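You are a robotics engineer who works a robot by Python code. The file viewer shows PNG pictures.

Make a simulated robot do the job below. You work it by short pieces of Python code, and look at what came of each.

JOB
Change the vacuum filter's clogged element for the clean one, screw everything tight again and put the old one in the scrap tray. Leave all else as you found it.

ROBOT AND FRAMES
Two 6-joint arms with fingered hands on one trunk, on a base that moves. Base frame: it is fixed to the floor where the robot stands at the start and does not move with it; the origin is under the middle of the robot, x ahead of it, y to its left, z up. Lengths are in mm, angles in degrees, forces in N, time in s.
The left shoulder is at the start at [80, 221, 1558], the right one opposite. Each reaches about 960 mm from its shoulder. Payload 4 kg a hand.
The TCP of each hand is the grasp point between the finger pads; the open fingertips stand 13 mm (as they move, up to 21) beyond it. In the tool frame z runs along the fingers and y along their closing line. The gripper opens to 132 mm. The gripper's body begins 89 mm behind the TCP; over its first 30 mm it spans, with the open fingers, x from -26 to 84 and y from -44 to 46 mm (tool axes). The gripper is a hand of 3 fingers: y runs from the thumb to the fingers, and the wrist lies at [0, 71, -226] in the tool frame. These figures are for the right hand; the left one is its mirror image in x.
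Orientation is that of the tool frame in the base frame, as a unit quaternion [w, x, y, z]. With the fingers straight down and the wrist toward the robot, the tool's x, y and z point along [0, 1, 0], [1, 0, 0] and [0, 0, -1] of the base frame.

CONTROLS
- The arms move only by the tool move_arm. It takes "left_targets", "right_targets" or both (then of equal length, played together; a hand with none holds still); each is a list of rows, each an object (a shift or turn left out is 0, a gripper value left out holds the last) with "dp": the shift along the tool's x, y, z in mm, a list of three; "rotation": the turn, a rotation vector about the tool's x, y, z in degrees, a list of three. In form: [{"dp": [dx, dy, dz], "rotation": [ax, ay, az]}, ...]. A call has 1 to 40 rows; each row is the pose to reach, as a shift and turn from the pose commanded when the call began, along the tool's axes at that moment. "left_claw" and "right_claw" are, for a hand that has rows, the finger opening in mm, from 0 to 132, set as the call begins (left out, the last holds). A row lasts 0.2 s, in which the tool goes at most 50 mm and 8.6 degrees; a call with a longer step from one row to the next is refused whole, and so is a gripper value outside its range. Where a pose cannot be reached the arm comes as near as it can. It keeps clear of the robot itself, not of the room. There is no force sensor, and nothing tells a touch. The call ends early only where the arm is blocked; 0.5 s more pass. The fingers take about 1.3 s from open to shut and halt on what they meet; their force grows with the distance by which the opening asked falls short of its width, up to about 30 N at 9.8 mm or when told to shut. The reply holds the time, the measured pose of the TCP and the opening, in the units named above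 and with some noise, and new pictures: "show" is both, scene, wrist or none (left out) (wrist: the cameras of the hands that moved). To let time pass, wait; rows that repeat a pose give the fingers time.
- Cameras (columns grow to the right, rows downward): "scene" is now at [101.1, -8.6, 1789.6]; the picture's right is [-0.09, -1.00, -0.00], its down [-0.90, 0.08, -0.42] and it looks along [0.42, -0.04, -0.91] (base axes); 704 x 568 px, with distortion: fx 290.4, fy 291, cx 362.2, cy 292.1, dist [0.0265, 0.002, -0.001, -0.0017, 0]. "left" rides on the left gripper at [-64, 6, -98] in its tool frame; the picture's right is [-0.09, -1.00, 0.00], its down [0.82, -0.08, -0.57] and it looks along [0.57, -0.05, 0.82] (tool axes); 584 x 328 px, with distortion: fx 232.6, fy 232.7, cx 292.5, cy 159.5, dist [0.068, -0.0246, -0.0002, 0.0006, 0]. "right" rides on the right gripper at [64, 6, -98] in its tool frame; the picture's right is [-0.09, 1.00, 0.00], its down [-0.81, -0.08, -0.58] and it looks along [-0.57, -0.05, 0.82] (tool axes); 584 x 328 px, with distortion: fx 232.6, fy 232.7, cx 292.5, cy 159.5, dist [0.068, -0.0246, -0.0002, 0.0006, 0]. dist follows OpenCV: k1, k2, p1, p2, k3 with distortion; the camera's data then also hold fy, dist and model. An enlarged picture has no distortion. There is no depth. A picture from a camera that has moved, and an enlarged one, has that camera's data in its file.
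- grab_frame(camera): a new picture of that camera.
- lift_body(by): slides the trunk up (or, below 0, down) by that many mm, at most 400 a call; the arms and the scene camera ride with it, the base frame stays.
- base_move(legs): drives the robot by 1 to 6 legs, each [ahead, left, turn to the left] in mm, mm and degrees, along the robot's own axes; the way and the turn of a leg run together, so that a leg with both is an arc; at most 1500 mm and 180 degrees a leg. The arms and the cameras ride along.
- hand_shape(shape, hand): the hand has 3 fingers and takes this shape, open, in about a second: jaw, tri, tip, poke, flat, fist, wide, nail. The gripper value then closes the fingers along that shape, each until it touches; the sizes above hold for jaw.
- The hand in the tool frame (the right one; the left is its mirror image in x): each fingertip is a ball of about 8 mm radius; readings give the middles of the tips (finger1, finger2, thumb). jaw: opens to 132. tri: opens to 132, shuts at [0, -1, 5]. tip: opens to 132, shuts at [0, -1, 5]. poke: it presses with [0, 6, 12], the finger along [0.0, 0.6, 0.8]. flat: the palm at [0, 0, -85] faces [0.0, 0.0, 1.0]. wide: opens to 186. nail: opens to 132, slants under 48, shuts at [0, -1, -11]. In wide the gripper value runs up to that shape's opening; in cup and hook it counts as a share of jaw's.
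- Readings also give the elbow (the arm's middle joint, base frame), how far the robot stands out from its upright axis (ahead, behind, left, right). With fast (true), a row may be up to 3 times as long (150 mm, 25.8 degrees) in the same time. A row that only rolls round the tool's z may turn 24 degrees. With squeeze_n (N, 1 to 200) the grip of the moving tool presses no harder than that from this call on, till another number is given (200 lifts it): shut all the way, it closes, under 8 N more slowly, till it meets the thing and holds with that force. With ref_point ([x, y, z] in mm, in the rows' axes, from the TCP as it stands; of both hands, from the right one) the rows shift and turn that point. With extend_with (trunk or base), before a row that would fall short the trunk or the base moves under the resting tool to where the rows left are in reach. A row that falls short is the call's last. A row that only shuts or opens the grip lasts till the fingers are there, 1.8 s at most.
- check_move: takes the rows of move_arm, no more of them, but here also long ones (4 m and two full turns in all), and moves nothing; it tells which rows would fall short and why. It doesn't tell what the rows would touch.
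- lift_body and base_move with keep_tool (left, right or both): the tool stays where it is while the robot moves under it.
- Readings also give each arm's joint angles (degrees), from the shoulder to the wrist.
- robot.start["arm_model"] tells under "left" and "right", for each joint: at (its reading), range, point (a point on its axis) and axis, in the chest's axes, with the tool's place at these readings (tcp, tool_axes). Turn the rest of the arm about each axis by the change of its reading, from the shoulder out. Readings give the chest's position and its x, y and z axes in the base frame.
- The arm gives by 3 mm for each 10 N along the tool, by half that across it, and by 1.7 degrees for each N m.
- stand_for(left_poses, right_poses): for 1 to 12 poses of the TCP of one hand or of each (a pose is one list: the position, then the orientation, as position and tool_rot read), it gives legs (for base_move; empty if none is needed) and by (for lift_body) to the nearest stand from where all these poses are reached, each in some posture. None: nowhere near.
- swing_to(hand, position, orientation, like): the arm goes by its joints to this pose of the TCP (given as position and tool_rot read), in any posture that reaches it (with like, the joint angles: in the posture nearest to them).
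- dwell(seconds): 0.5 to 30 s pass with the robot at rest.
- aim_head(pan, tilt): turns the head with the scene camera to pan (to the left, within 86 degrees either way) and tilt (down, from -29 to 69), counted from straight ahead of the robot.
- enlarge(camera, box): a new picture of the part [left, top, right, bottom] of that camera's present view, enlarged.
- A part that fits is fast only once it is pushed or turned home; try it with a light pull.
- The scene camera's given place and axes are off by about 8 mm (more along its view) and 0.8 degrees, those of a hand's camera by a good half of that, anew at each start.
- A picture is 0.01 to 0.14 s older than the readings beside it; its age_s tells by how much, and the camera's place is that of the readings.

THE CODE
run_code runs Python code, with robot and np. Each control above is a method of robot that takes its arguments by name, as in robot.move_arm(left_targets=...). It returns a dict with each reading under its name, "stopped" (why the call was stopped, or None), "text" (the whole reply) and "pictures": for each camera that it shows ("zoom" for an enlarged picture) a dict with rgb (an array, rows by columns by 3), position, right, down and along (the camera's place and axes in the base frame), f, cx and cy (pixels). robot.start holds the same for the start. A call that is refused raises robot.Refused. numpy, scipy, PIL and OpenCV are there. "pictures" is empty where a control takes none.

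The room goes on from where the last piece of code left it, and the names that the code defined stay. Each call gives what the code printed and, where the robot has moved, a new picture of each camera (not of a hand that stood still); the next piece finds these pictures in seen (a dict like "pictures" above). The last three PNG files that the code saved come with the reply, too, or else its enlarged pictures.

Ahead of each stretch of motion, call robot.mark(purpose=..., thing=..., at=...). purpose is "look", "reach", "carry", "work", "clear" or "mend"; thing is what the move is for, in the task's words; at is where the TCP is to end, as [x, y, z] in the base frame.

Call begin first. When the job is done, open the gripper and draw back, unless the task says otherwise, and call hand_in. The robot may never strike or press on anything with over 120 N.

Request:
begin()

```text
The code runs in /workdir/runs/start0.
t: 0.0
left_position: [669.3, 133.7, 1045.6]
left_tool_rot: [-0.001, 0.707, 0.707, 0.001]
left_grip_width: 131.7
left_shape: jaw
left_fingertips: [[-11.4, 74.1, 4.9], [12.3, 74.1, 5.6], [-0.2, -75.0, 4.7]]
left_joint angles: [-7.5, 58.4, 0.0, 17.3, 5.3, -115.3, 8.0]
left_elbow: [418.7, 175.1, 1393.0]
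right_position: [439.5, -637.3, 940.9]
right_tool_rot: [-0.001, 0.708, 0.707, 0.0]
right_grip_width: 132.1
right_shape: jaw
right_fingertips: [[12.4, 73.9, 5.0], [-11.7, 73.8, 4.6], [0.6, -75.8, 3.5]]
right_joint angles: [44.2, 41.5, 0.0, 31.9, -27.3, -102.8, -43.2]
right_elbow: [278.9, -414.4, 1305.3]
trunk travel left (down, up): [-811.0, 29.0]
robot x, y, heading: [-0.4, 1.0, -0.2]
stands out: [799.0, 290.0, 299.0, 692.0]
chest position: [5.4, -1.8, 1558.7]
chest axes: [[1.0, 0.0, -0.0035], [0.0, 1.0, 0.0014], [0.0035, -0.0014, 1.0]]
head pan, tilt: [-5.2, 65.0]
at 0 s; pictures: scene, right, left
```

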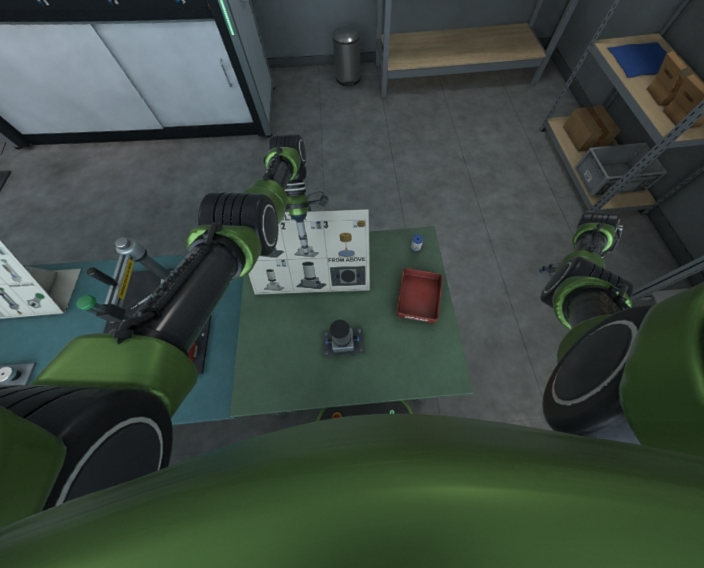

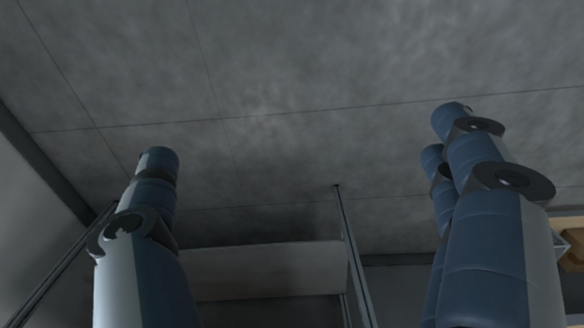

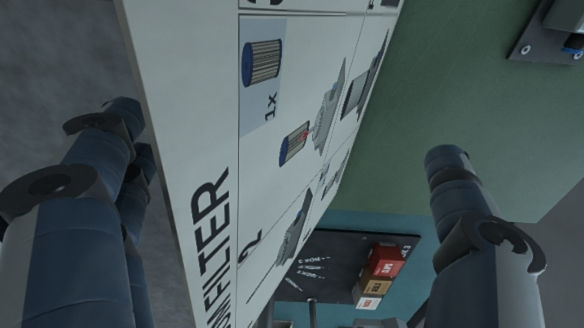

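```python
print(robot.start.keys())
print(robot.start['arm_model'])
from PIL import Image
def sv(p,name,scale=1):
    im=Image.fromarray(p['rgb'])
    if scale!=1: im=im.resize((int(im.width*scale),int(im.height*scale)),Image.LANCZOS)
    im.save(name)
def zoom(cam,box,name=None):
    r=robot.enlarge(camera=cam,box=box)
    p=r['pictures']['zoom']
    if name: sv(p,name)
    return p
z1=zoom('scene',[245,195,385,305],'z1.png')
z2=zoom('scene',[305,305,385,370],'z2.png')
z3=zoom('scene',[370,215,490,335],'z3.png')
print({k:v for k,v in z1.items() if k!='rgb'}, z1['rgb'].shape)
print({k:v for k,v in robot.start['pictures']['scene'].items() if k!='rgb'})
```

```text
dict_keys(['stopped', 'text', 't', 'left_position', 'left_tool_rot', 'left_grip_width', 'left_shape', 'left_fingertips', 'left_joint angles', 'left_elbow', 'right_position', 'right_tool_rot', 'right_grip_width', 'right_shape', 'right_fingertips', 'right_joint angles', 'right_elbow', 'trunk travel left (down, up)', 'robot x, y, heading', 'stands out', 'chest position', 'chest axes', 'head pan, tilt', 'pictures', 'arm_model'])
{'left': {'at': [-7.5, 58.43, 0.0, 17.34, 5.34, -115.32, 8.04], 'range': [[-107.0, 107.0], [-66.0, 124.0], [0.0, 0.0], [2.0, 147.0], [-164.0, 164.0], [-115.0, 115.0], [-172.0, 172.0]], 'point': [[74.3, 223.2, 103.7], [74.6, 223.1, 0.1], [169.8, 210.5, -58.5], [411.6, 178.5, -162.7], [507.8, 165.8, -226.1], [731.5, 136.3, -282.4], [686.7, 136.2, -336.3]], 'axis': [[-0.0035, 0.0014, 1.0], [-0.1306, -0.9914, 0.001], [0.0, 0.0, 0.0], [-0.1306, -0.9914, 0.001], [-0.9618, 0.1269, 0.2424], [-0.1077, -0.99, 0.0912], [0.6388, 0.0014, 0.7694]], 'slides': [False, False, False, False, False, False, False], 'tcp': [661.9, 135.9, -508.4], 'tool_axes': [[0.0, 1.0, -0.0018], [1.0, 0.0, 0.0052], [0.0052, -0.0018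, -1.0]]}, 'right': {'at': [44.2, 41.53, 0.0, 31.92, -27.28, -102.82, -43.25], 'range': [[-107.0, 107.0], [-66.0, 124.0], [0.0, 0.0], [2.0, 147.0], [-164.0, 164.0], [-115.0, 115.0], [-172.0, 172.0]], 'point': [[74.3, -218.5, 104.3], [74.6, -218.6, 0.7], [128.4, -270.7, -83.2], [274.1, -412.1, -253.9], [341.8, -477.8, -321.1], [501.9, -633.3, -386.6], [457.2, -633.4, -440.5]], 'axis': [[0.0035, -0.0014, -1.0], [-0.6971, -0.717, -0.0014], [0.0, 0.0, 0.0], [-0.6971, -0.717, -0.0014], [0.6882, -0.6686, -0.2815], [-0.5275, -0.7276, 0.4386], [-0.6383, -0.0012, -0.7697]], 'slides': [False, False, False, False, False, False, False], 'tcp': [432.5, -633.6, -612.6], 'tool_axes': [[0.0001, 1.0, -0.0016], [1.0, -0.0001, 0.0058], [0.0058, -0.0016, -1.0]]}}
{'position': array([ 101.1,   -8.6, 1789.6]), 'right': array([-0.0915, -0.9958, -0.0011]), 'down': array([-0.9037,  0.0835, -0.42  ]), 'along': array([ 0.4183, -0.0374, -0.9075]), 'f': 1467.4, 'cx': 588.5, 'cy': 496.1, 'age_s': 0.05} (570, 704, 3)
{'position': array([ 101.1,   -8.6, 1789.6]), 'right': array([-0.0915, -0.9958, -0.0011]), 'down': array([-0.9037,  0.0835, -0.42  ]), 'along': array([ 0.4183, -0.0374, -0.9075]), 'f': 290.4, 'cx': 362.2, 'cy': 292.1, 'fy': 291.0, 'dist': array([ 0.0265,  0.002 , -0.001 , -0.0017,  0.    ]), 'model': 'radial', 'age_s': 0.05}
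at 0 s; pictures: z1.png, z2.png, z3.png
```

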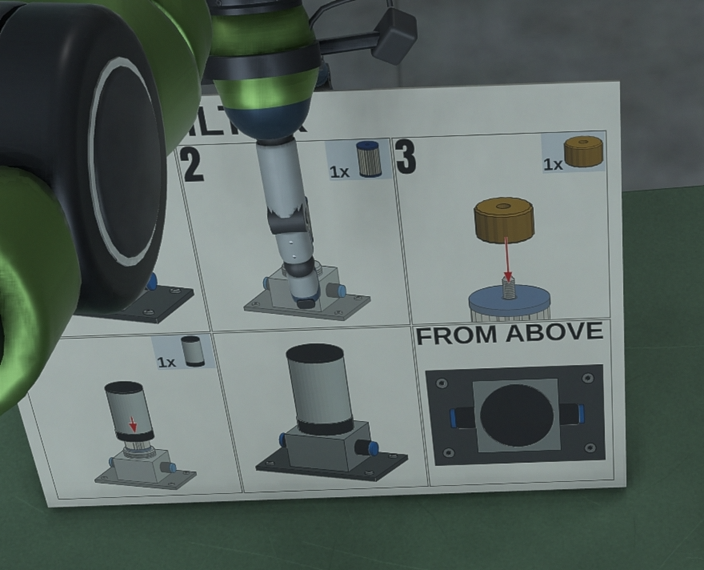

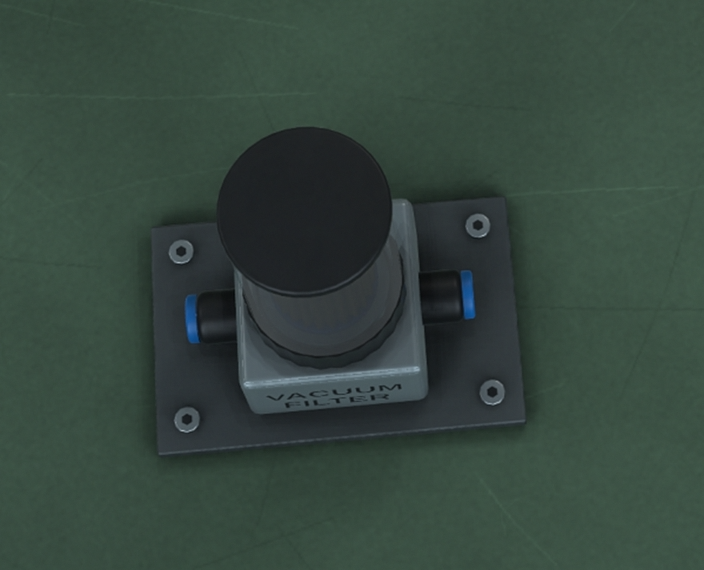

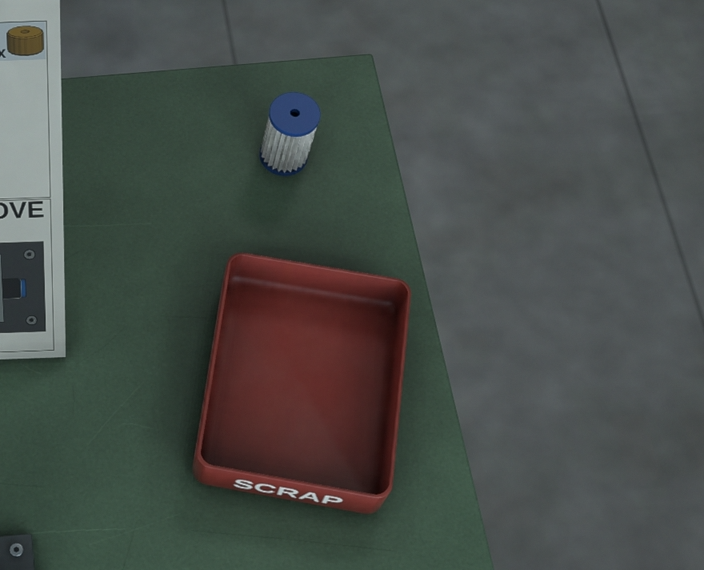

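```python
z1=zoom('scene',[245,250,315,300],'z1.png')
z2=zoom('left',[200,0,420,328],'z2.png')
z3=zoom('left',[480,0,584,80],'z3.png')
print({k:v for k,v in z3.items() if k!='rgb'}, z3['rgb'].shape)
```

```text
{'position': array([ 675.8,   69.9, 1142.8]), 'right': array([-0.9958, -0.0917,  0.0025]), 'down': array([-0.0736,  0.8144,  0.5758]), 'along': array([-0.0549,  0.5732, -0.8176]), 'f': 987.7, 'cx': -670.2, 'cy': 649.0, 'age_s': 0.046} (327, 584, 3)
at 0 s; pictures: z1.png, z2.png, z3.png
```

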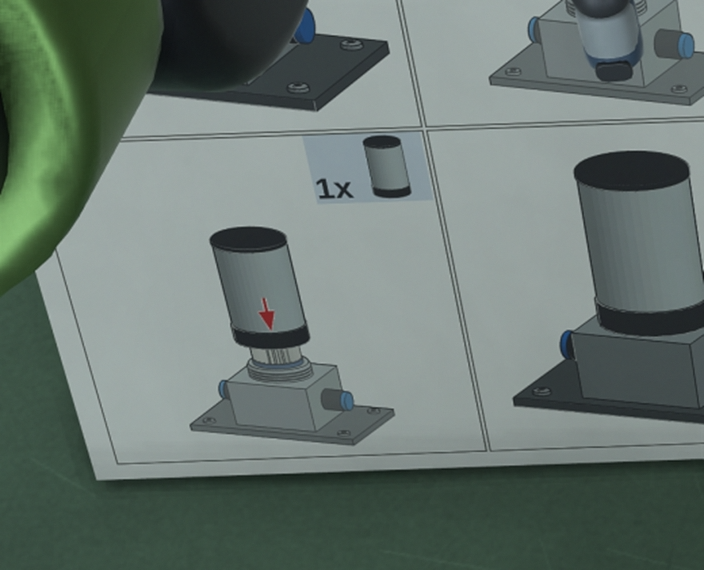

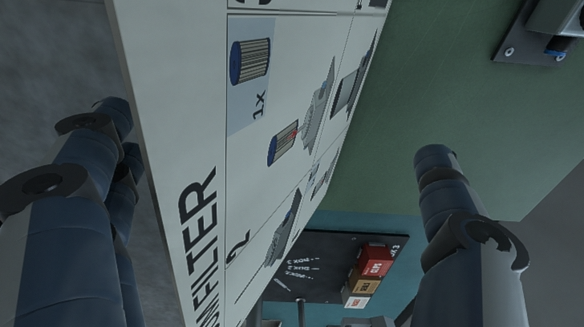

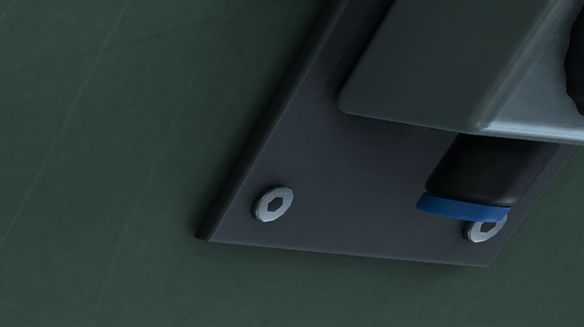

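```python
ze=zoom('scene',[397,222,437,262],'z1.png')
zf=zoom('scene',[318,312,370,364],'z2.png')
zt=zoom('scene',[220,200,490,430],'z3.png')
for z in (ze,zf,zt): print({k:v for k,v in z.items() if k!='rgb'}, z['rgb'].shape)
```

```text
{'position': array([ 101.1,   -8.6, 1789.6]), 'right': array([-0.0915, -0.9958, -0.0011]), 'down': array([-0.9037,  0.0835, -0.42  ]), 'along': array([ 0.4183, -0.0374, -0.9075]), 'f': 4154.2, 'cx': -431.5, 'cy': 998.1, 'age_s': 0.05} (570, 704, 3)
{'position': array([ 101.1,   -8.6, 1789.6]), 'right': array([-0.0915, -0.9958, -0.0011]), 'down': array([-0.9037,  0.0835, -0.42  ]), 'along': array([ 0.4183, -0.0374, -0.9075]), 'f': 3191.0, 'cx': 551.3, 'cy': -218.4, 'age_s': 0.05} (570, 704, 3)
{'position': array([ 101.1,   -8.6, 1789.6]), 'right': array([-0.0915, -0.9958, -0.0011]), 'down': array([-0.9037,  0.0835, -0.42  ]), 'along': array([ 0.4183, -0.0374, -0.9075]), 'f': 723.7, 'cx': 368.7, 'cy': 228.1, 'age_s': 0.05} (570, 704, 3)
at 0 s; pictures: z1.png, z2.png, z3.png
```

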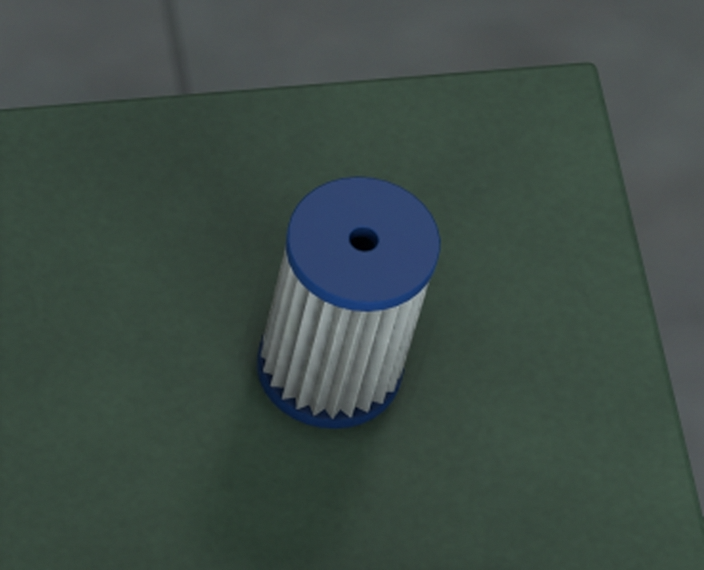

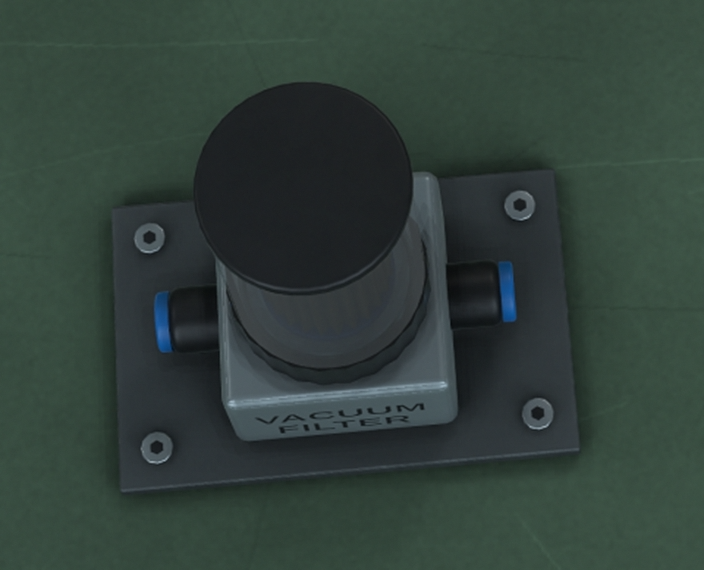

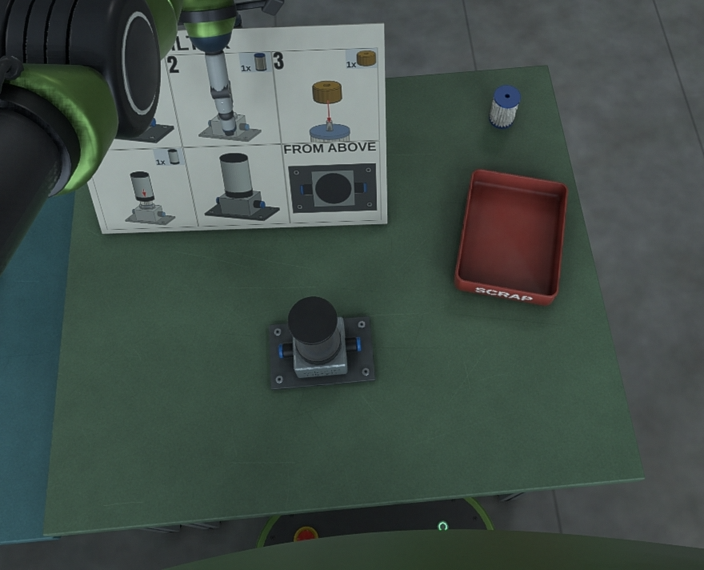

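```python
import cv2
from scipy.spatial.transform import Rotation as Rot
def ray(p,u,v):
    if 'dist' in p and p.get('dist') is not None:
        K=np.array([[p['f'],0,p['cx']],[0,p.get('fy',p['f']),p['cy']],[0,0,1.]])
        x,y=cv2.undistortPoints(np.array([[[u,v]]],float),K,np.array(p['dist']))[0,0]
    else:
        x=(u-p['cx'])/p['f']; y=(v-p['cy'])/p['f']
    d=x*np.array(p['right'])+y*np.array(p['down'])+np.array(p['along'])
    return np.array(p['position'],float), d/np.linalg.norm(d)
def proj(p,P):
    d=np.array(P,float)-p['position']
    x,y,z=d@p['right'],d@p['down'],d@p['along']
    if 'dist' in p and p.get('dist') is not None:
        K=np.array([[p['f'],0,p['cx']],[0,p.get('fy',p['f']),p['cy']],[0,0,1.]])
        return cv2.projectPoints(np.array([[x,y,z]]),np.zeros(3),np.zeros(3),K,np.array(p['dist']))[0][0,0]
    return np.array([p['cx']+p['f']*x/z,p['cy']+p['f']*y/z])
def tri(*rays):
    A=np.zeros((3,3));b=np.zeros(3)
    for o,d in rays:
        M=np.eye(3)-np.outer(d,d);A+=M;b+=M@o
    P=np.linalg.solve(A,b)
    return P,[float(np.linalg.norm((np.eye(3)-np.outer(d,d))@(P-o))) for o,d in rays]
def onz(p,u,v,z):
    o,d=ray(p,u,v); return o+d*(z-o[2])/d[2]
np.set_printoptions(precision=1,suppress=True)
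print(tri(ray(z3,273,205),ray(zf,149,237)))
print(tri(ray(z3,483,230),ray(zf,156,447)))
print(tri(ray(z3,196,238),ray(zf,112,208)))
print(tri(ray(z3,480,130),ray(zf,218,190)))
for z in (800,820,840,860):
    print(z,[onz(zf,*uv,z) for uv in [(149,237),(156,447),(519,205),(538,413)]])
```

```text
(array([398.1,  97.1, 835.5]), [6.9628412125994315, 6.9628412125994075])
(array([332.6,  97.7, 835.7]), [7.149240327038457, 7.149240327038412])
(array([410.4, 108.6, 830.2]), [6.804516071840368, 6.804516071840376])
(array([397.3,  71.9, 877.5]), [7.13301027756406, 7.133010277564014])
800 [array([408.9,  93.8, 800. ]), array([341. ,  94.2, 800. ]), array([408.6, -25.3, 800. ]), array([340.7, -25.3, 800. ])]
820 [array([402.7,  91.7, 820. ]), array([336.1,  92.1, 820. ]), array([402.4, -24.9, 820. ]), array([335.9, -25. , 820. ])]
840 [array([396.5,  89.6, 840. ]), array([331.3,  90.1, 840. ]), array([396.2, -24.6, 840. ]), array([331. , -24.6, 840. ])]
860 [array([390.2,  87.6, 860. ]), array([326.5,  88. , 860. ]), array([390. , -24.3, 860. ]), array([326.2, -24.3, 860. ])]
at 0 s; pictures: none, as the robot has not moved
```

```python
from scipy.optimize import least_squares
AM=robot.start['arm_model']
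def q2R(q): return Rot.from_quat([q[1],q[2],q[3],q[0]]).as_matrix()
def R2q(R):
    x,y,z,w=Rot.from_matrix(R).as_quat(); return [float(w),float(x),float(y),float(z)]
def fk(side,q,chest=None,CR=None,pts=False):
    m=AM[side]; T=np.eye(4); P=[]
    for i in range(7):
        a=np.array(m['axis'][i]); p=np.array(m['point'][i])
        P.append((T@np.r_[p,1])[:3])
        if np.linalg.norm(a)<0.5: continue
        a=a/np.linalg.norm(a)
        R=Rot.from_rotvec(a*np.radians(q[i]-m['at'][i])).as_matrix()
        A=np.eye(4);A[:3,:3]=R;A[:3,3]=p-R@p
        T=T@A
    pos=(T@np.r_[m['tcp'],1])[:3]; R=T[:3,:3]@np.array(m['tool_axes']).T
    if chest is None: chest=np.array(robot.start['chest position'])
    if CR is None: CR=np.array(robot.start['chest axes']).T
    if pts: return [chest+CR@p for p in P]
    return chest+CR@pos, CR@R
def Rdown(yaw):
    # tool y points along heading yaw (deg), z down
    c,s=np.cos(np.radians(yaw)),np.sin(np.radians(yaw))
    y=np.array([c,s,0]);z=np.array([0,0,-1.]);return np.c_[np.cross(y,z),y,z]
def ik(side,pos,R,q0,chest=None):
    idx=[0,1,3,4,5,6]
    def f(x):
        q=np.zeros(7);q[idx]=x
        p,Rr=fk(side,q,chest)
        return np.r_[p-pos,200*Rot.from_matrix(Rr@R.T).as_rotvec()]
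    s=least_squares(f,np.array(q0)[idx])
    q=np.zeros(7);q[idx]=s.x
    return q,np.linalg.norm(s.fun)
print(fk('left',AM['left']['at']),fk('right',AM['right']['at']))
for side in ('left','right'):
    for sg in (1,-1):
        q=np.array(AM[side]['at'])
        for yaw in range(0,sg*221,sg*20):
            q,e=ik(side,np.array([365,35,935.]),Rdown(yaw),q)
            print(side,yaw,q,round(e,1))
# geometry from scene
for z in (940,950,960,970,980): print(z,onz(zf,303,186,z), np.linalg.norm(onz(zf,195,186,z)-onz(zf,412,186,z)))
print('plate ctr',np.mean([onz(zf,*uv,830) for uv in [(149,237),(156,447),(519,205),(538,413)]],axis=0))
for z in (822,):
    print('elem bottom',onz(ze,330,366,z),np.linalg.norm(onz(ze,259,366,z)-onz(ze,402,366,z)))
for z in (870,880,890): print('elem top',onz(ze,363,239,z),np.linalg.norm(onz(ze,287,239,z)-onz(ze,440,239,z)))
print('table',[onz(zt,*uv,822) for uv in [(47,535),(644,478),(549,66)]])
print('board foot',[onz(zt,*uv,822) for uv in [(103,234),(386,224)]])
print('tray',[onz(zt,*uv,860) for uv in [(473,170),(569,182),(556,297),(455,281)]])
```

```text
(array([ 665.5,  134.8, 1048.2]), array([[-0.,  1.,  0.],
       [ 1., -0., -0.],
       [-0.,  0., -1.]])) (array([ 435.8, -634.5,  943.7]), array([[ 0.,  1.,  0.],
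       [ 1., -0., -0.],
       [-0.,  0., -1.]]))
left 0 [ -27.6    3.1    0.    88.9   21.8 -126.6   35.3] 0.0
left 20 [ -24.8    0.9    0.    91.5   31.2 -119.2   53.7] 0.0
left 40 [ -22.6   -2.1    0.    94.8   37.2 -109.4   70. ] 0.0
left 60 [-21.3  -5.7   0.   98.5  39.9 -97.7  85.1] 0.0
left 80 [-21.4  -9.4   0.  102.1  39.2 -84.7 100.5] 0.0
left 100 [-23.2 -12.9   0.  105.2  34.6 -71.3 118. ] 0.0
left 120 [-26.6 -15.5   0.  107.4  24.3 -59.2 140.2] 0.0
left 140 [-31.4 -16.9   0.  108.5   7.  -52.1 169.1] 0.0
left 160 [-36.6 -16.6   0.  108.3 -13.2 -53.6 200.7] 0.0
left 180 [-41.  -14.8   0.  106.8 -28.3 -62.7 227.5] 0.0
left 200 [-43.9 -11.9   0.  104.3 -36.6 -75.5 247.9] 0.0
left 220 [-45.1  -8.3   0.  101.  -39.8 -88.9 264.5] 0.0
left 0 [ -27.6    3.1    0.    88.9   21.8 -126.6   35.3] 0.0
left -20 [ -30.9    4.4    0.    87.4    9.3 -130.9   14.5] 0.0
left -40 [ -34.3    4.6    0.    87.2   -4.8 -131.5   -7.6] 0.0
left -60 [ -37.7    3.7    0.    88.3  -18.1 -128.3  -28.9] 0.0
left -80 [ -40.7    1.7    0.    90.5  -28.6 -121.8  -48.1] 0.0
left -100 [ -43.2   -1.1    0.    93.7  -35.7 -112.7  -65. ] 0.0
left -120 [ -44.8   -4.5    0.    97.3  -39.4 -101.6  -80.4] 0.0
left -140 [-45.1  -8.3   0.  101.  -39.8 -88.9 -95.5] 0.0
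left -160 [ -43.9  -11.9    0.   104.3  -36.6  -75.5 -112.1] 0.0
left -180 [ -41.   -14.8    0.   106.8  -28.3  -62.7 -132.5] 0.0
left -200 [ -36.6  -16.6    0.   108.3  -13.2  -53.6 -159.3] 0.0
left -220 [ -31.4  -16.9    0.   108.5    7.   -52.1 -190.9] 0.0
right 0 [ -35.7    8.9    0.    81.8 -153.7 -237.9 -136.5] 0.0
right 20 [ -38.5   10.7    0.    79.5 -165.  -232.3 -156.3] 0.0
right 40 [ -41.6   11.4    0.    78.5 -178.7 -230.1 -177.9] 0.0
right 60 [ -44.7   10.9    0.    79.2 -192.5 -231.6 -199.7] 0.0
right 80 [ -47.6    9.3    0.    81.3 -204.4 -236.6 -220. ] 0.0
right 100 [ -50.     6.7    0.    84.5 -213.  -244.5 -238. ] 0.0
right 120 [ -51.8    3.4    0.    88.5 -218.2 -254.7 -254.2] 0.0
right 140 [ -52.5   -0.3    0.    92.8 -220.  -266.5 -269.7] 0.0
right 160 [ -52.    -4.     0.    96.8 -218.3 -279.3 -285.7] 0.0
right 180 [ -50.    -7.3    0.   100.  -212.1 -292.1 -304.3] 0.0
right 200 [ -46.6   -9.6    0.   102.2 -200.  -302.6 -327.9] 0.0
right 220 [ -42.3  -10.5    0.   103.1 -181.9 -307.4 -357.1] 0.0
right 0 [ -35.7    8.9    0.    81.8 -153.7 -237.9 -136.5] 0.0
right -20 [ -33.4    6.1    0.    85.3 -145.7 -246.3 -118.8] 0.0
right -40 [ -31.8    2.7    0.    89.4 -141.2 -256.8 -102.8] 0.0
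right -60 [ -31.2   -1.     0.    93.6 -140.  -268.8  -87.4] 0.0
right -80 [ -32.    -4.7    0.    97.5 -142.5 -281.8  -71. ] 0.0
right -100 [ -34.3   -7.8    0.   100.6 -149.7 -294.3  -51.7] 0.0
right -120 [ -37.9   -9.9    0.   102.5 -163.  -304.1  -27. ] 0.0
right -140 [ -42.3  -10.5    0.   103.1 -181.9 -307.4    2.9] 0.0
right -160 [ -46.6   -9.6    0.   102.2 -200.  -302.6   32.1] 0.0
right -180 [ -50.    -7.3    0.   100.  -212.1 -292.1   55.7] 0.0
right -200 [ -52.    -4.     0.    96.8 -218.3 -279.3   74.3] 0.0
right -220 [ -52.5   -0.3    0.    92.8 -220.  -266.5   90.3] 0.0
940 [376.1  36.2 940. ] 60.148243951211995
950 [372.8  35.7 950. ] 59.44028439434744
960 [369.6  35.2 960. ] 58.73232483748289
970 [366.3  34.6 970. ] 58.02436528061833
980 [363.1  34.1 980. ] 57.3164057237538
plate ctr [366.5  33.  830. ]
elem bottom [ 719.2 -275.4  822. ] 39.46410067271628
elem top [ 727.4 -277.6  870. ] 40.74829446195696
elem top [ 720.6 -274.7  880. ] 40.305185561761746
elem top [ 713.8 -271.8  890. ] 39.86207666156654
table [array([168.6, 384.3, 822. ]), array([ 166.7, -364.6,  822. ]), array([ 812.1, -370.3,  822. ])]
board foot [array([573.5, 340.9, 822. ]), array([551.4, -74.5, 822. ])]
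tray [array([ 609.2, -208.2,  860. ]), array([ 576.5, -344.5,  860. ]), array([ 403.8, -290.3,  860. ]), array([ 439.3, -157.2,  860. ])]
at 0 s; pictures: none, as the robot has not moved
```

```python
def Rz(a): return Rot.from_euler('z',a,degrees=True).as_matrix()
def ik2(side,pos,R,q0,base=(0,0,0),dz=0):
    B=Rz(base[2]); 
    p=B.T@(np.array(pos,float)-[base[0],base[1],dz]); 
    return ik(side,p,B.T@R,q0)
def inlim(side,q,m=0):
    r=AM[side]['range']; return all(r[i][0]+m<=q[i]<=r[i][1]-m for i in (0,1,3,4,5,6))
F=np.array([367,35,940.])
for base,dz in [((0,0,0),25),((-80,0,25),0),((-80,0,25),25),((-120,0,25),0),((-120,0,25),25),((-150,0,25),25),((-150,0,0),25),((-200,0,0),25),((-120,30,20),25)]:
    sh=Rz(base[2])@[80,221,0]+[base[0],base[1],0]
    h=np.degrees(np.arctan2(*(F-sh)[[1,0]]))
    out=[]
    for sg in (1,-1):
        q=np.array([h-base[2],30,0,50,0,-115,0.])
        for dy in range(0,sg*181,sg*15):
            q,e=ik2('left',F,Rdown(h+dy),q,base,dz)
            out.append((dy,q.copy(),e))
    out.sort(key=lambda t:t[0])
    print(base,dz,'dist',round(np.linalg.norm((F-sh)[:2])),'h',round(h),'ok',[d for d,q,e in out if inlim('left',q) and e<1], 'q0',[q for d,q,e in out if d==0][0])
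    shr=Rz(base[2])@[80,-221,0]+[base[0],base[1],0]
    print('   right dist elem',np.linalg.norm(shr[:2]-[720,-275]),'filter',np.linalg.norm(shr[:2]-F[:2]))
L=robot.start['pictures']['left']; S=robot.start['pictures']['scene']
zb=zoom('scene',[245,195,385,305])
print('board top right', onz(zb,619,81,1000),onz(zb,619,81,1040))
```

```text
(0, 0, 0) 25 dist 342 h -33 ok [-165, -150, -135, -120, -105, -90, -75, -60, 60, 75, 90, 105, 120, 135, 150, 165] q0 [ -33.     5.3    0.    83.     0.  -128.3    0. ]
   right dist elem 642.27408479558 filter 384.5841910427416
(-80, 0, 25) 0 dist 508 h -23 ok [-165, -150, -135, -120, -105, -90, -75, -60, -45, -30, 30, 45, 60, 75, 90, 105, 120, 135, 150, 165] q0 [ -48.1   36.9    0.    39.7    0.  -116.6    0. ]
   right dist elem 643.3150689281912 filter 345.8488193209439
(-80, 0, 25) 25 dist 508 h -23 ok [-165, -150, -135, -120, -105, -90, -75, -60, -45, -30, -15, 0, 0, 15, 30, 45, 60, 75, 90, 105, 120, 135, 150, 165] q0 [ -48.1   41.1    0.    27.4    0.  -108.5    0. ]
   right dist elem 643.3150689281912 filter 345.8488193209439
(-120, 0, 25) 0 dist 546 h -21 ok [-165, -150, -135, -120, -105, -90, -75, -60, -45] q0 [ -46.4   51.6    0.    12.1    0.  -102.2    0. ]
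   right dist elem 682.7752318336345 filter 379.07670084177
(-120, 0, 25) 25 dist 546 h -21 ok [-165, -150, -135, -120, -105, -90, -75, -60, 60, 75, 90, 105, 120, 135, 150, 165] q0 [-46.4  49.7   0.   12.1   0.  -98.4   0. ]
   right dist elem 682.7752318336345 filter 379.07670084177
(-150, 0, 25) 25 dist 574 h -20 ok [-165, -150, -135, -120, -105, -90] q0 [-45.3  50.6   0.   12.1   0.  -96.    0. ]
   right dist elem 712.409869160314 filter 404.80235867966877
(-150, 0, 0) 25 dist 475 h -23 ok [-165, -150, -135, -120, -105, -90, -75, -60, -45, -30, 30, 45, 60, 75, 90, 105, 120, 135, 150, 165] q0 [ -23.1   30.1    0.    47.2    0.  -117.2    0. ]
   right dist elem 791.8434188651188 filter 506.4632267006164
(-200, 0, 0) 25 dist 521 h -21 ok [-165, -150, -135, -120, -105, -90, -75, -60, -45, -30, 30, 45, 60, 75, 90, 105, 120, 135, 150, 165] q0 [ -20.9   48.9    0.    12.1    0.  -100.5    0. ]
   right dist elem 841.7339247054261 filter 550.1863320730532
(-120, 30, 20) 25 dist 539 h -25 ok [-165, -150, -135, -120, -105, -90, -75, -60, 60, 75, 90, 105, 120, 135, 150, 165] q0 [-45.3  49.5   0.   12.1   0.  -99.    0. ]
   right dist elem 700.426080138771 filter 383.921934296824
board top right [ 773.9  -90.4 1000. ] [ 739.8  -86.3 1040. ]
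at 0 s; pictures: 011_zoom.png
```

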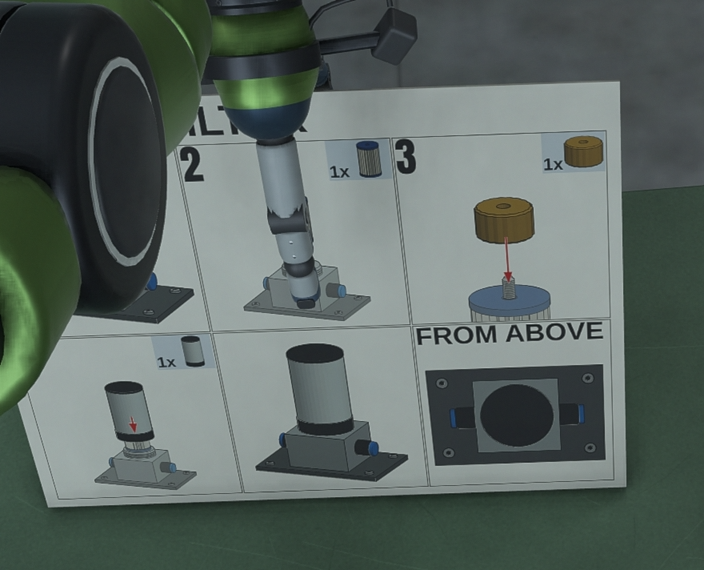

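```python
zp=zoom('scene',[40,215,260,400],'z1.png')
zl=zoom('left',[260,210,440,328],'z2.png')
# board top edge from left camera : two points on edge, plane intersect with scene ray
o1,d1=ray(L,115,3);o2,d2=ray(L,198,325)
n=np.cross(d1,d2)
for uv in [(619,81),(420,88),(205,96)]:
    o,d=ray(zb,*uv); t=((o1-o)@n)/(d@n); print('board top',o+t*d)
zr=zoom('scene',[300,390,430,430],'z3.png')
```

```text
board top [ 718.9  -83.7 1064.6]
board top [ 716.1   40.  1074.8]
board top [ 714.   169.5 1084.1]
at 0 s; pictures: z1.png, z2.png, z3.png
```

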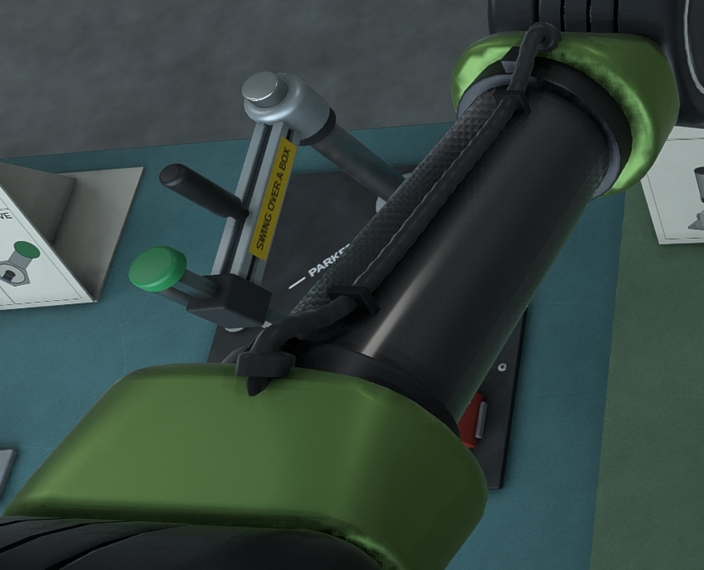

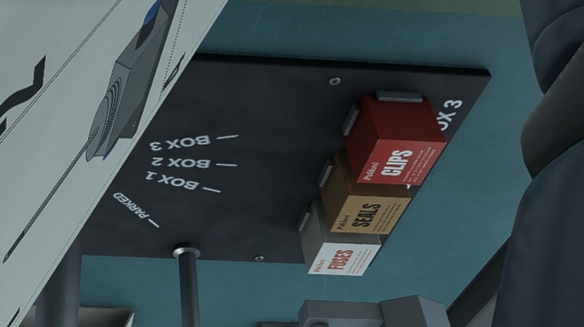

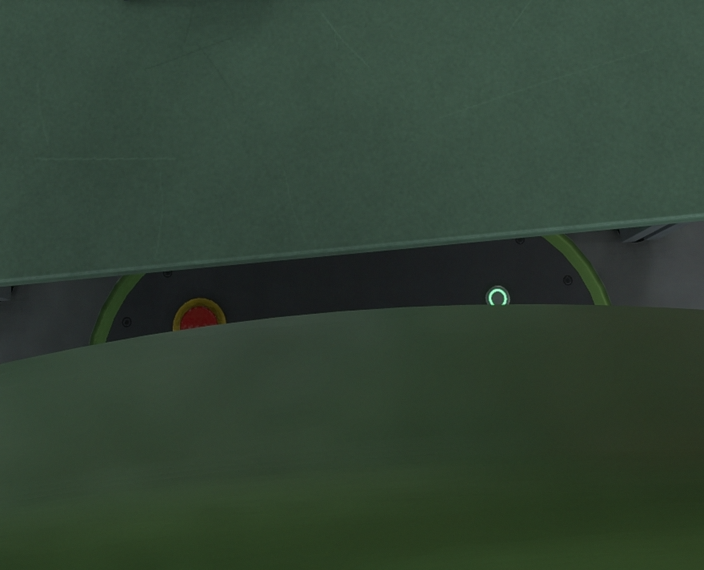

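```python
zl=zoom('left',[60,60,260,240],'z1.png')
zs=zoom('scene',[275,185,335,235],'z2.png')
q0=np.array(AM['left']['at'])
p0=fk('left',q0)[0]
for dz in (0,20,40,60,80):
    for dx in (0,10,20):
        print(dz,dx,ik('left',p0+[dx,0,dz],Rdown(0),q0))
r=robot.check_move(left_targets=[{'dp':[0,0,-25]},{'dp':[0,0,-50]},{'dp':[0,0,-75]}])
print(r['text'])
```

```text
0 0 (array([  -7.5,   59.2,    0. ,   15.6,    5.3, -114.5,    8. ]), np.float64(1.7049868772432617e-11))
0 10 (array([  -7.4,   61.2,    0. ,   12.1,    5.1, -111.7,    7.6]), np.float64(5.686263988022218))
0 20 (array([  -7.3,   61.4,    0. ,   12.1,    5. , -110.7,    7.5]), np.float64(11.615459610712215))
20 0 (array([  -7.5,   54.2,    0. ,   29.2,    5.8, -123.1,    8.9]), np.float64(1.6795606498100393e-10))
20 10 (array([  -7.4,   62.7,    0. ,   12.1,    5.2, -114.3,    7.8]), np.float64(0.7747494628326563))
20 20 (array([  -7.3,   62.9,    0. ,   12.1,    5.1, -113.2,    7.7]), np.float64(6.750633751402053))
40 0 (array([  -7.5,   52.7,    0. ,   35.7,    6.1, -127.9,    9.5]), np.float64(6.3275676426075246e-12))
40 10 (array([  -7.4,   57.2,    0. ,   26.8,    5.7, -123.6,    8.8]), np.float64(3.2237888859581645e-13))
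40 20 (array([  -7.3,   64.5,    0. ,   12.1,    5.2, -115.7,    7.9]), np.float64(2.2141249169340695))
60 0 (array([  -7.5,   51.9,    0. ,   40.4,    6.5, -131.9,   10.1]), np.float64(2.498781482684006e-13))
60 10 (array([  -7.4,   55.5,    0. ,   33.5,    6.1, -128.6,    9.5]), np.float64(2.7377048598348953e-11))
60 20 (array([  -7.3,   60.9,    0. ,   22.7,    5.6, -123.3,    8.7]), np.float64(2.0906426326844117e-12))
80 0 (array([  -7.5,   51.7,    0. ,   44.2,    6.9, -135.5,   10.7]), np.float64(2.402031198640508e-13))
80 10 (array([  -7.4,   54.8,    0. ,   38.2,    6.5, -132.6,   10.1]), np.float64(5.754200642581609e-13))
80 20 (array([  -7.3,   58.8,    0. ,   30.4,    6. , -128.7,    9.4]), np.float64(6.002296513117084e-10))
left hand would fall short: row 1, 2, 3 (row 1: joint 3 at its end (1 is at the shoulder); short by 13.0 mm and 0.0 degrees; no clear posture reaches the last pose from here; with extend_with the robot looks for a place from which the rows are in reach)
left fingertips at the last pose, as now bent (base frame): [[739.0, 122.0, 1117.0], [739.0, 146.0, 1117.0], [590.0, 134.0, 1118.0]]
at 0 s; pictures: scene, z1.png, z2.png
```

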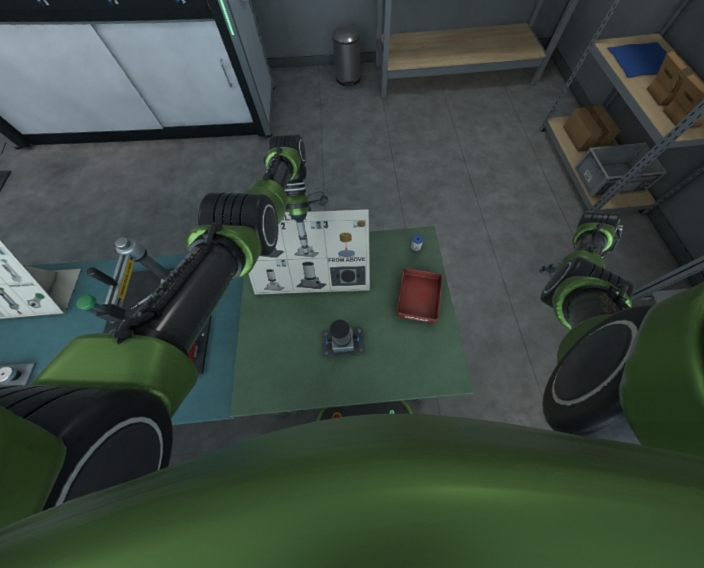

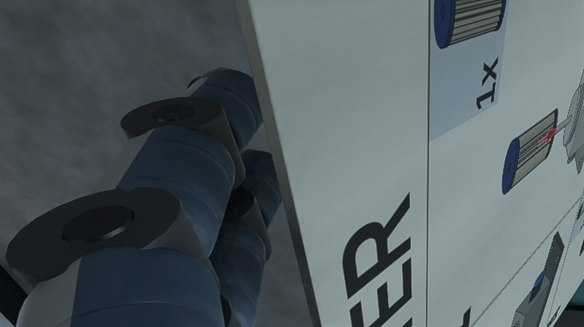

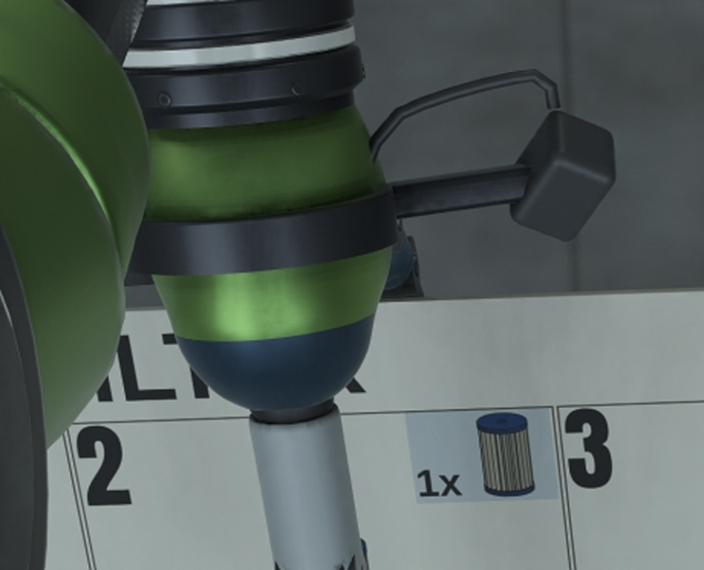

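```python
for z in (935,945,955,965):
    s=''
    for bx in (-60,-70,-80,-85,-90,-95,-100):
        base=(bx,0,25); dz=27
        Fz=np.array([367,35,z])
        sh=Rz(base[2])@[80,221,0]+[base[0],base[1],0]
        h=np.degrees(np.arctan2(*(Fz-sh)[[1,0]]))
        q,e=ik2('left',Fz,Rdown(h),np.array([h-25,30,0,50,0,-115,0.]),base,dz)
        s+=f' | {bx}: j4 {q[3]:.0f} j6 {q[5]:.1f} e{e:.1f}'
    print(z,s)
# joint-space exit path
ch=np.array(robot.start['chest position'])+[0,0,27]
qa=np.array(AM['left']['at']); qa[5]=-114
def tips(p,R): return [p+R@np.array(t) for t in ([-12,74,5],[12,74,5],[0,-75,4])]
qb=qa.copy(); qb[1]+=6
qh,e=ik('left',np.array([372,40,1090.]),Rdown(-150),np.array([-44,0,0,100,-40,-90,-100.]),ch); print(qh,e)
for s in np.linspace(0,1,4):
    p,R=fk('left',qa+(qb-qa)*s,ch); print(p,tips(p,R))
for s in np.linspace(0,1,16):
    q=qb+(qh-qb)*s
    p,R=fk('left',q,ch); print(round(s,2),p,R[:,2].round(2).tolist(),*tips(p,R))
```

```text
935  | -60: j4 37 j6 -112.2 e0.0 | -70: j4 31 j6 -109.5 e0.0 | -80: j4 21 j6 -104.9 e0.0 | -85: j4 12 j6 -100.0 e0.9 | -90: j4 12 j6 -99.7 e3.4 | -95: j4 12 j6 -99.3 e5.9 | -100: j4 12 j6 -98.9 e8.4
945  | -60: j4 41 j6 -115.0 e0.0 | -70: j4 36 j6 -112.8 e0.0 | -80: j4 29 j6 -109.7 e0.0 | -85: j4 25 j6 -107.6 e0.0 | -90: j4 17 j6 -103.7 e0.0 | -95: j4 12 j6 -100.9 e2.1 | -100: j4 12 j6 -100.5 e4.6
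955  | -60: j4 45 j6 -117.5 e0.0 | -70: j4 40 j6 -115.6 e0.0 | -80: j4 35 j6 -113.2 e0.0 | -85: j4 31 j6 -111.7 e0.0 | -90: j4 27 j6 -109.8 e0.0 | -95: j4 22 j6 -107.1 e0.0 | -100: j4 12 j6 -102.0 e0.8
965  | -60: j4 48 j6 -119.9 e0.0 | -70: j4 44 j6 -118.1 e0.0 | -80: j4 39 j6 -116.1 e0.0 | -85: j4 36 j6 -114.8 e0.0 | -90: j4 33 j6 -113.4 e0.0 | -95: j4 29 j6 -111.7 e0.0 | -100: j4 25 j6 -109.4 e0.0
[ -43.2   -7.4    0.   121.8  -38.5  -98.4 -118.2] 4.18336015166919e-11
[ 670.7  134.1 1073.6] [array([ 744.8,  122.3, 1070.5]), array([ 744.8,  146.3, 1070.4]), array([ 595.8,  133.9, 1067.8])]
[ 688.1  131.8 1094.8] [array([ 762.2,  120. , 1094.2]), array([ 762.2,  144. , 1094.1]), array([ 613.4,  131.6, 1086.4])]
[ 704.7  129.6 1116.5] [array([ 778.8,  117.8, 1118.6]), array([ 778.8,  141.8, 1118.3]), array([ 630.4,  129.4, 1105.5])]
[ 720.5  127.5 1138.8] [array([ 794.6,  115.7, 1143.5]), array([ 794.6,  139.7, 1143.1]), array([ 646.7,  127.2, 1125.3])]
0.0 [ 720.5  127.5 1138.8] [0.13, -0.02, -0.99] [ 794.6  115.7 1143.5] [ 794.6  139.7 1143.1] [ 646.7  127.2 1125.3]
0.07 [ 720.9   98.9 1120.4] [0.18, -0.08, -0.98] [ 791.4   74.8 1130.2] [ 795.5   98.4 1129.1] [ 649.   110.7 1102.2]
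0.13 [ 715.4   71.1 1104.2] [0.21, -0.14, -0.97] [ 780.    35.4 1118.4] [ 788.3   57.9 1117. ] [ 647.7   94.6 1081.7]
0.2 [ 704.5   44.9 1089.9] [0.23, -0.2, -0.95] [ 760.9   -1.3 1107.9] [ 773.1   19.4 1106.5] [ 643.1   79.5 1063.8]
0.27 [ 688.3   21.2 1077.6] [0.23, -0.25, -0.94] [ 734.8  -34.  1098.5] [ 750.5  -16.  1097.4] [ 635.3   65.7 1048.5]
0.33 [ 667.5    0.6 1067.2] [0.21, -0.3, -0.93] [ 702.5  -61.9 1089.9] [ 721.2  -46.9 1089.4] [ 624.4   53.7 1036.1]
0.4 [ 642.6  -16.2 1058.7] [0.19, -0.33, -0.92] [ 665.   -83.9 1082.2] [ 686.2  -72.6 1082.4] [ 610.9   43.8 1026.4]
0.47 [ 614.6  -28.6 1052.1] [0.15, -0.35, -0.92] [ 623.7  -99.5 1075.2] [ 646.6  -92.2 1076.2] [ 595.1   36.3 1019.8]
0.53 [ 584.1  -36.5 1047.5] [0.11, -0.36, -0.93] [ 579.9 -108.3 1069.3] [ 603.6 -105.1 1071. ] [ 577.4   31.5 1016.2]
0.6 [ 552.1  -39.4 1045.1] [0.07, -0.35, -0.94] [ 534.8 -109.9 1064.5] [ 558.6 -111.  1066.8] [ 558.3   29.5 1015.8]
0.67 [ 519.5  -37.4 1045.1] [0.04, -0.32, -0.95] [ 489.7 -104.5 1061.4] [ 513.  -109.8 1064. ] [ 538.1   30.4 1018.7]
0.73 [ 487.   -30.5 1047.7] [0.01, -0.28, -0.96] [ 446.   -92.2 1060.2] [ 467.9 -101.6 1063. ] [ 517.4   34.3 1025. ]
0.8 [ 455.3  -18.9 1053.3] [-0.02, -0.22, -0.97] [ 404.5  -73.6 1061.4] [ 424.5  -86.6 1064.1] [ 496.6   41.1 1034.8]
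0.87 [ 425.3   -3.  1062. ] [-0.02, -0.16, -0.99] [ 366.3  -49.3 1065.6] [ 383.9  -65.5 1067.8] [ 476.    50.6 1048.2]
0.93 [ 397.4   16.8 1074.1] [-0.02, -0.08, -1.0] [ 331.9  -20.  1073.3] [ 346.8  -38.8 1074.6] [ 456.    62.8 1065.2]
1.0 [ 372.   40. 1090.] [-0.0, 0.0, -1.0] [ 301.9   13.4 1085. ] [ 313.9   -7.4 1085. ] [ 437.    77.5 1086. ]
at 0 s; pictures: none, as the robot has not moved
```

```python
r=robot.grab_frame(camera='left'); print(r.keys()); print(r['text'])
for i in range(5):
    r=robot.grab_frame(camera='left'); p=r['pictures']['left']; print(p['position'],np.round(p['along'],4).tolist(), r.get('left_position'))
r=robot.check_move(left_targets=[{'dp':[0,0,0]}]); print(r)
```

```text
dict_keys(['stopped', 'text', 'taken', 'pictures'])
taken
[ 675.8   69.9 1142.8] [-0.0549, 0.5732, -0.8176] None
[ 675.8   69.9 1142.8] [-0.0549, 0.5732, -0.8176] None
[ 675.8   69.9 1142.8] [-0.0549, 0.5732, -0.8176] None
[ 675.8   69.9 1142.8] [-0.0549, 0.5732, -0.8176] None
[ 675.8   69.9 1142.8] [-0.0549, 0.5732, -0.8176] None
{'stopped': None, 'text': 'every row is in reach\nleft fingertips at the last pose, as now bent (base frame): [[739.0, 122.0, 1042.0], [739.0, 146.0, 1042.0], [590.0, 134.0, 1043.0]]', 'every row is in reach': '', 'left fingertips at the last pose, as now bent (base frame)': [[739.0, 122.0, 1042.0], [739.0, 146.0, 1042.0], [590.0, 134.0, 1043.0]], 'pictures': {}}
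at 0 s; pictures: scene
```

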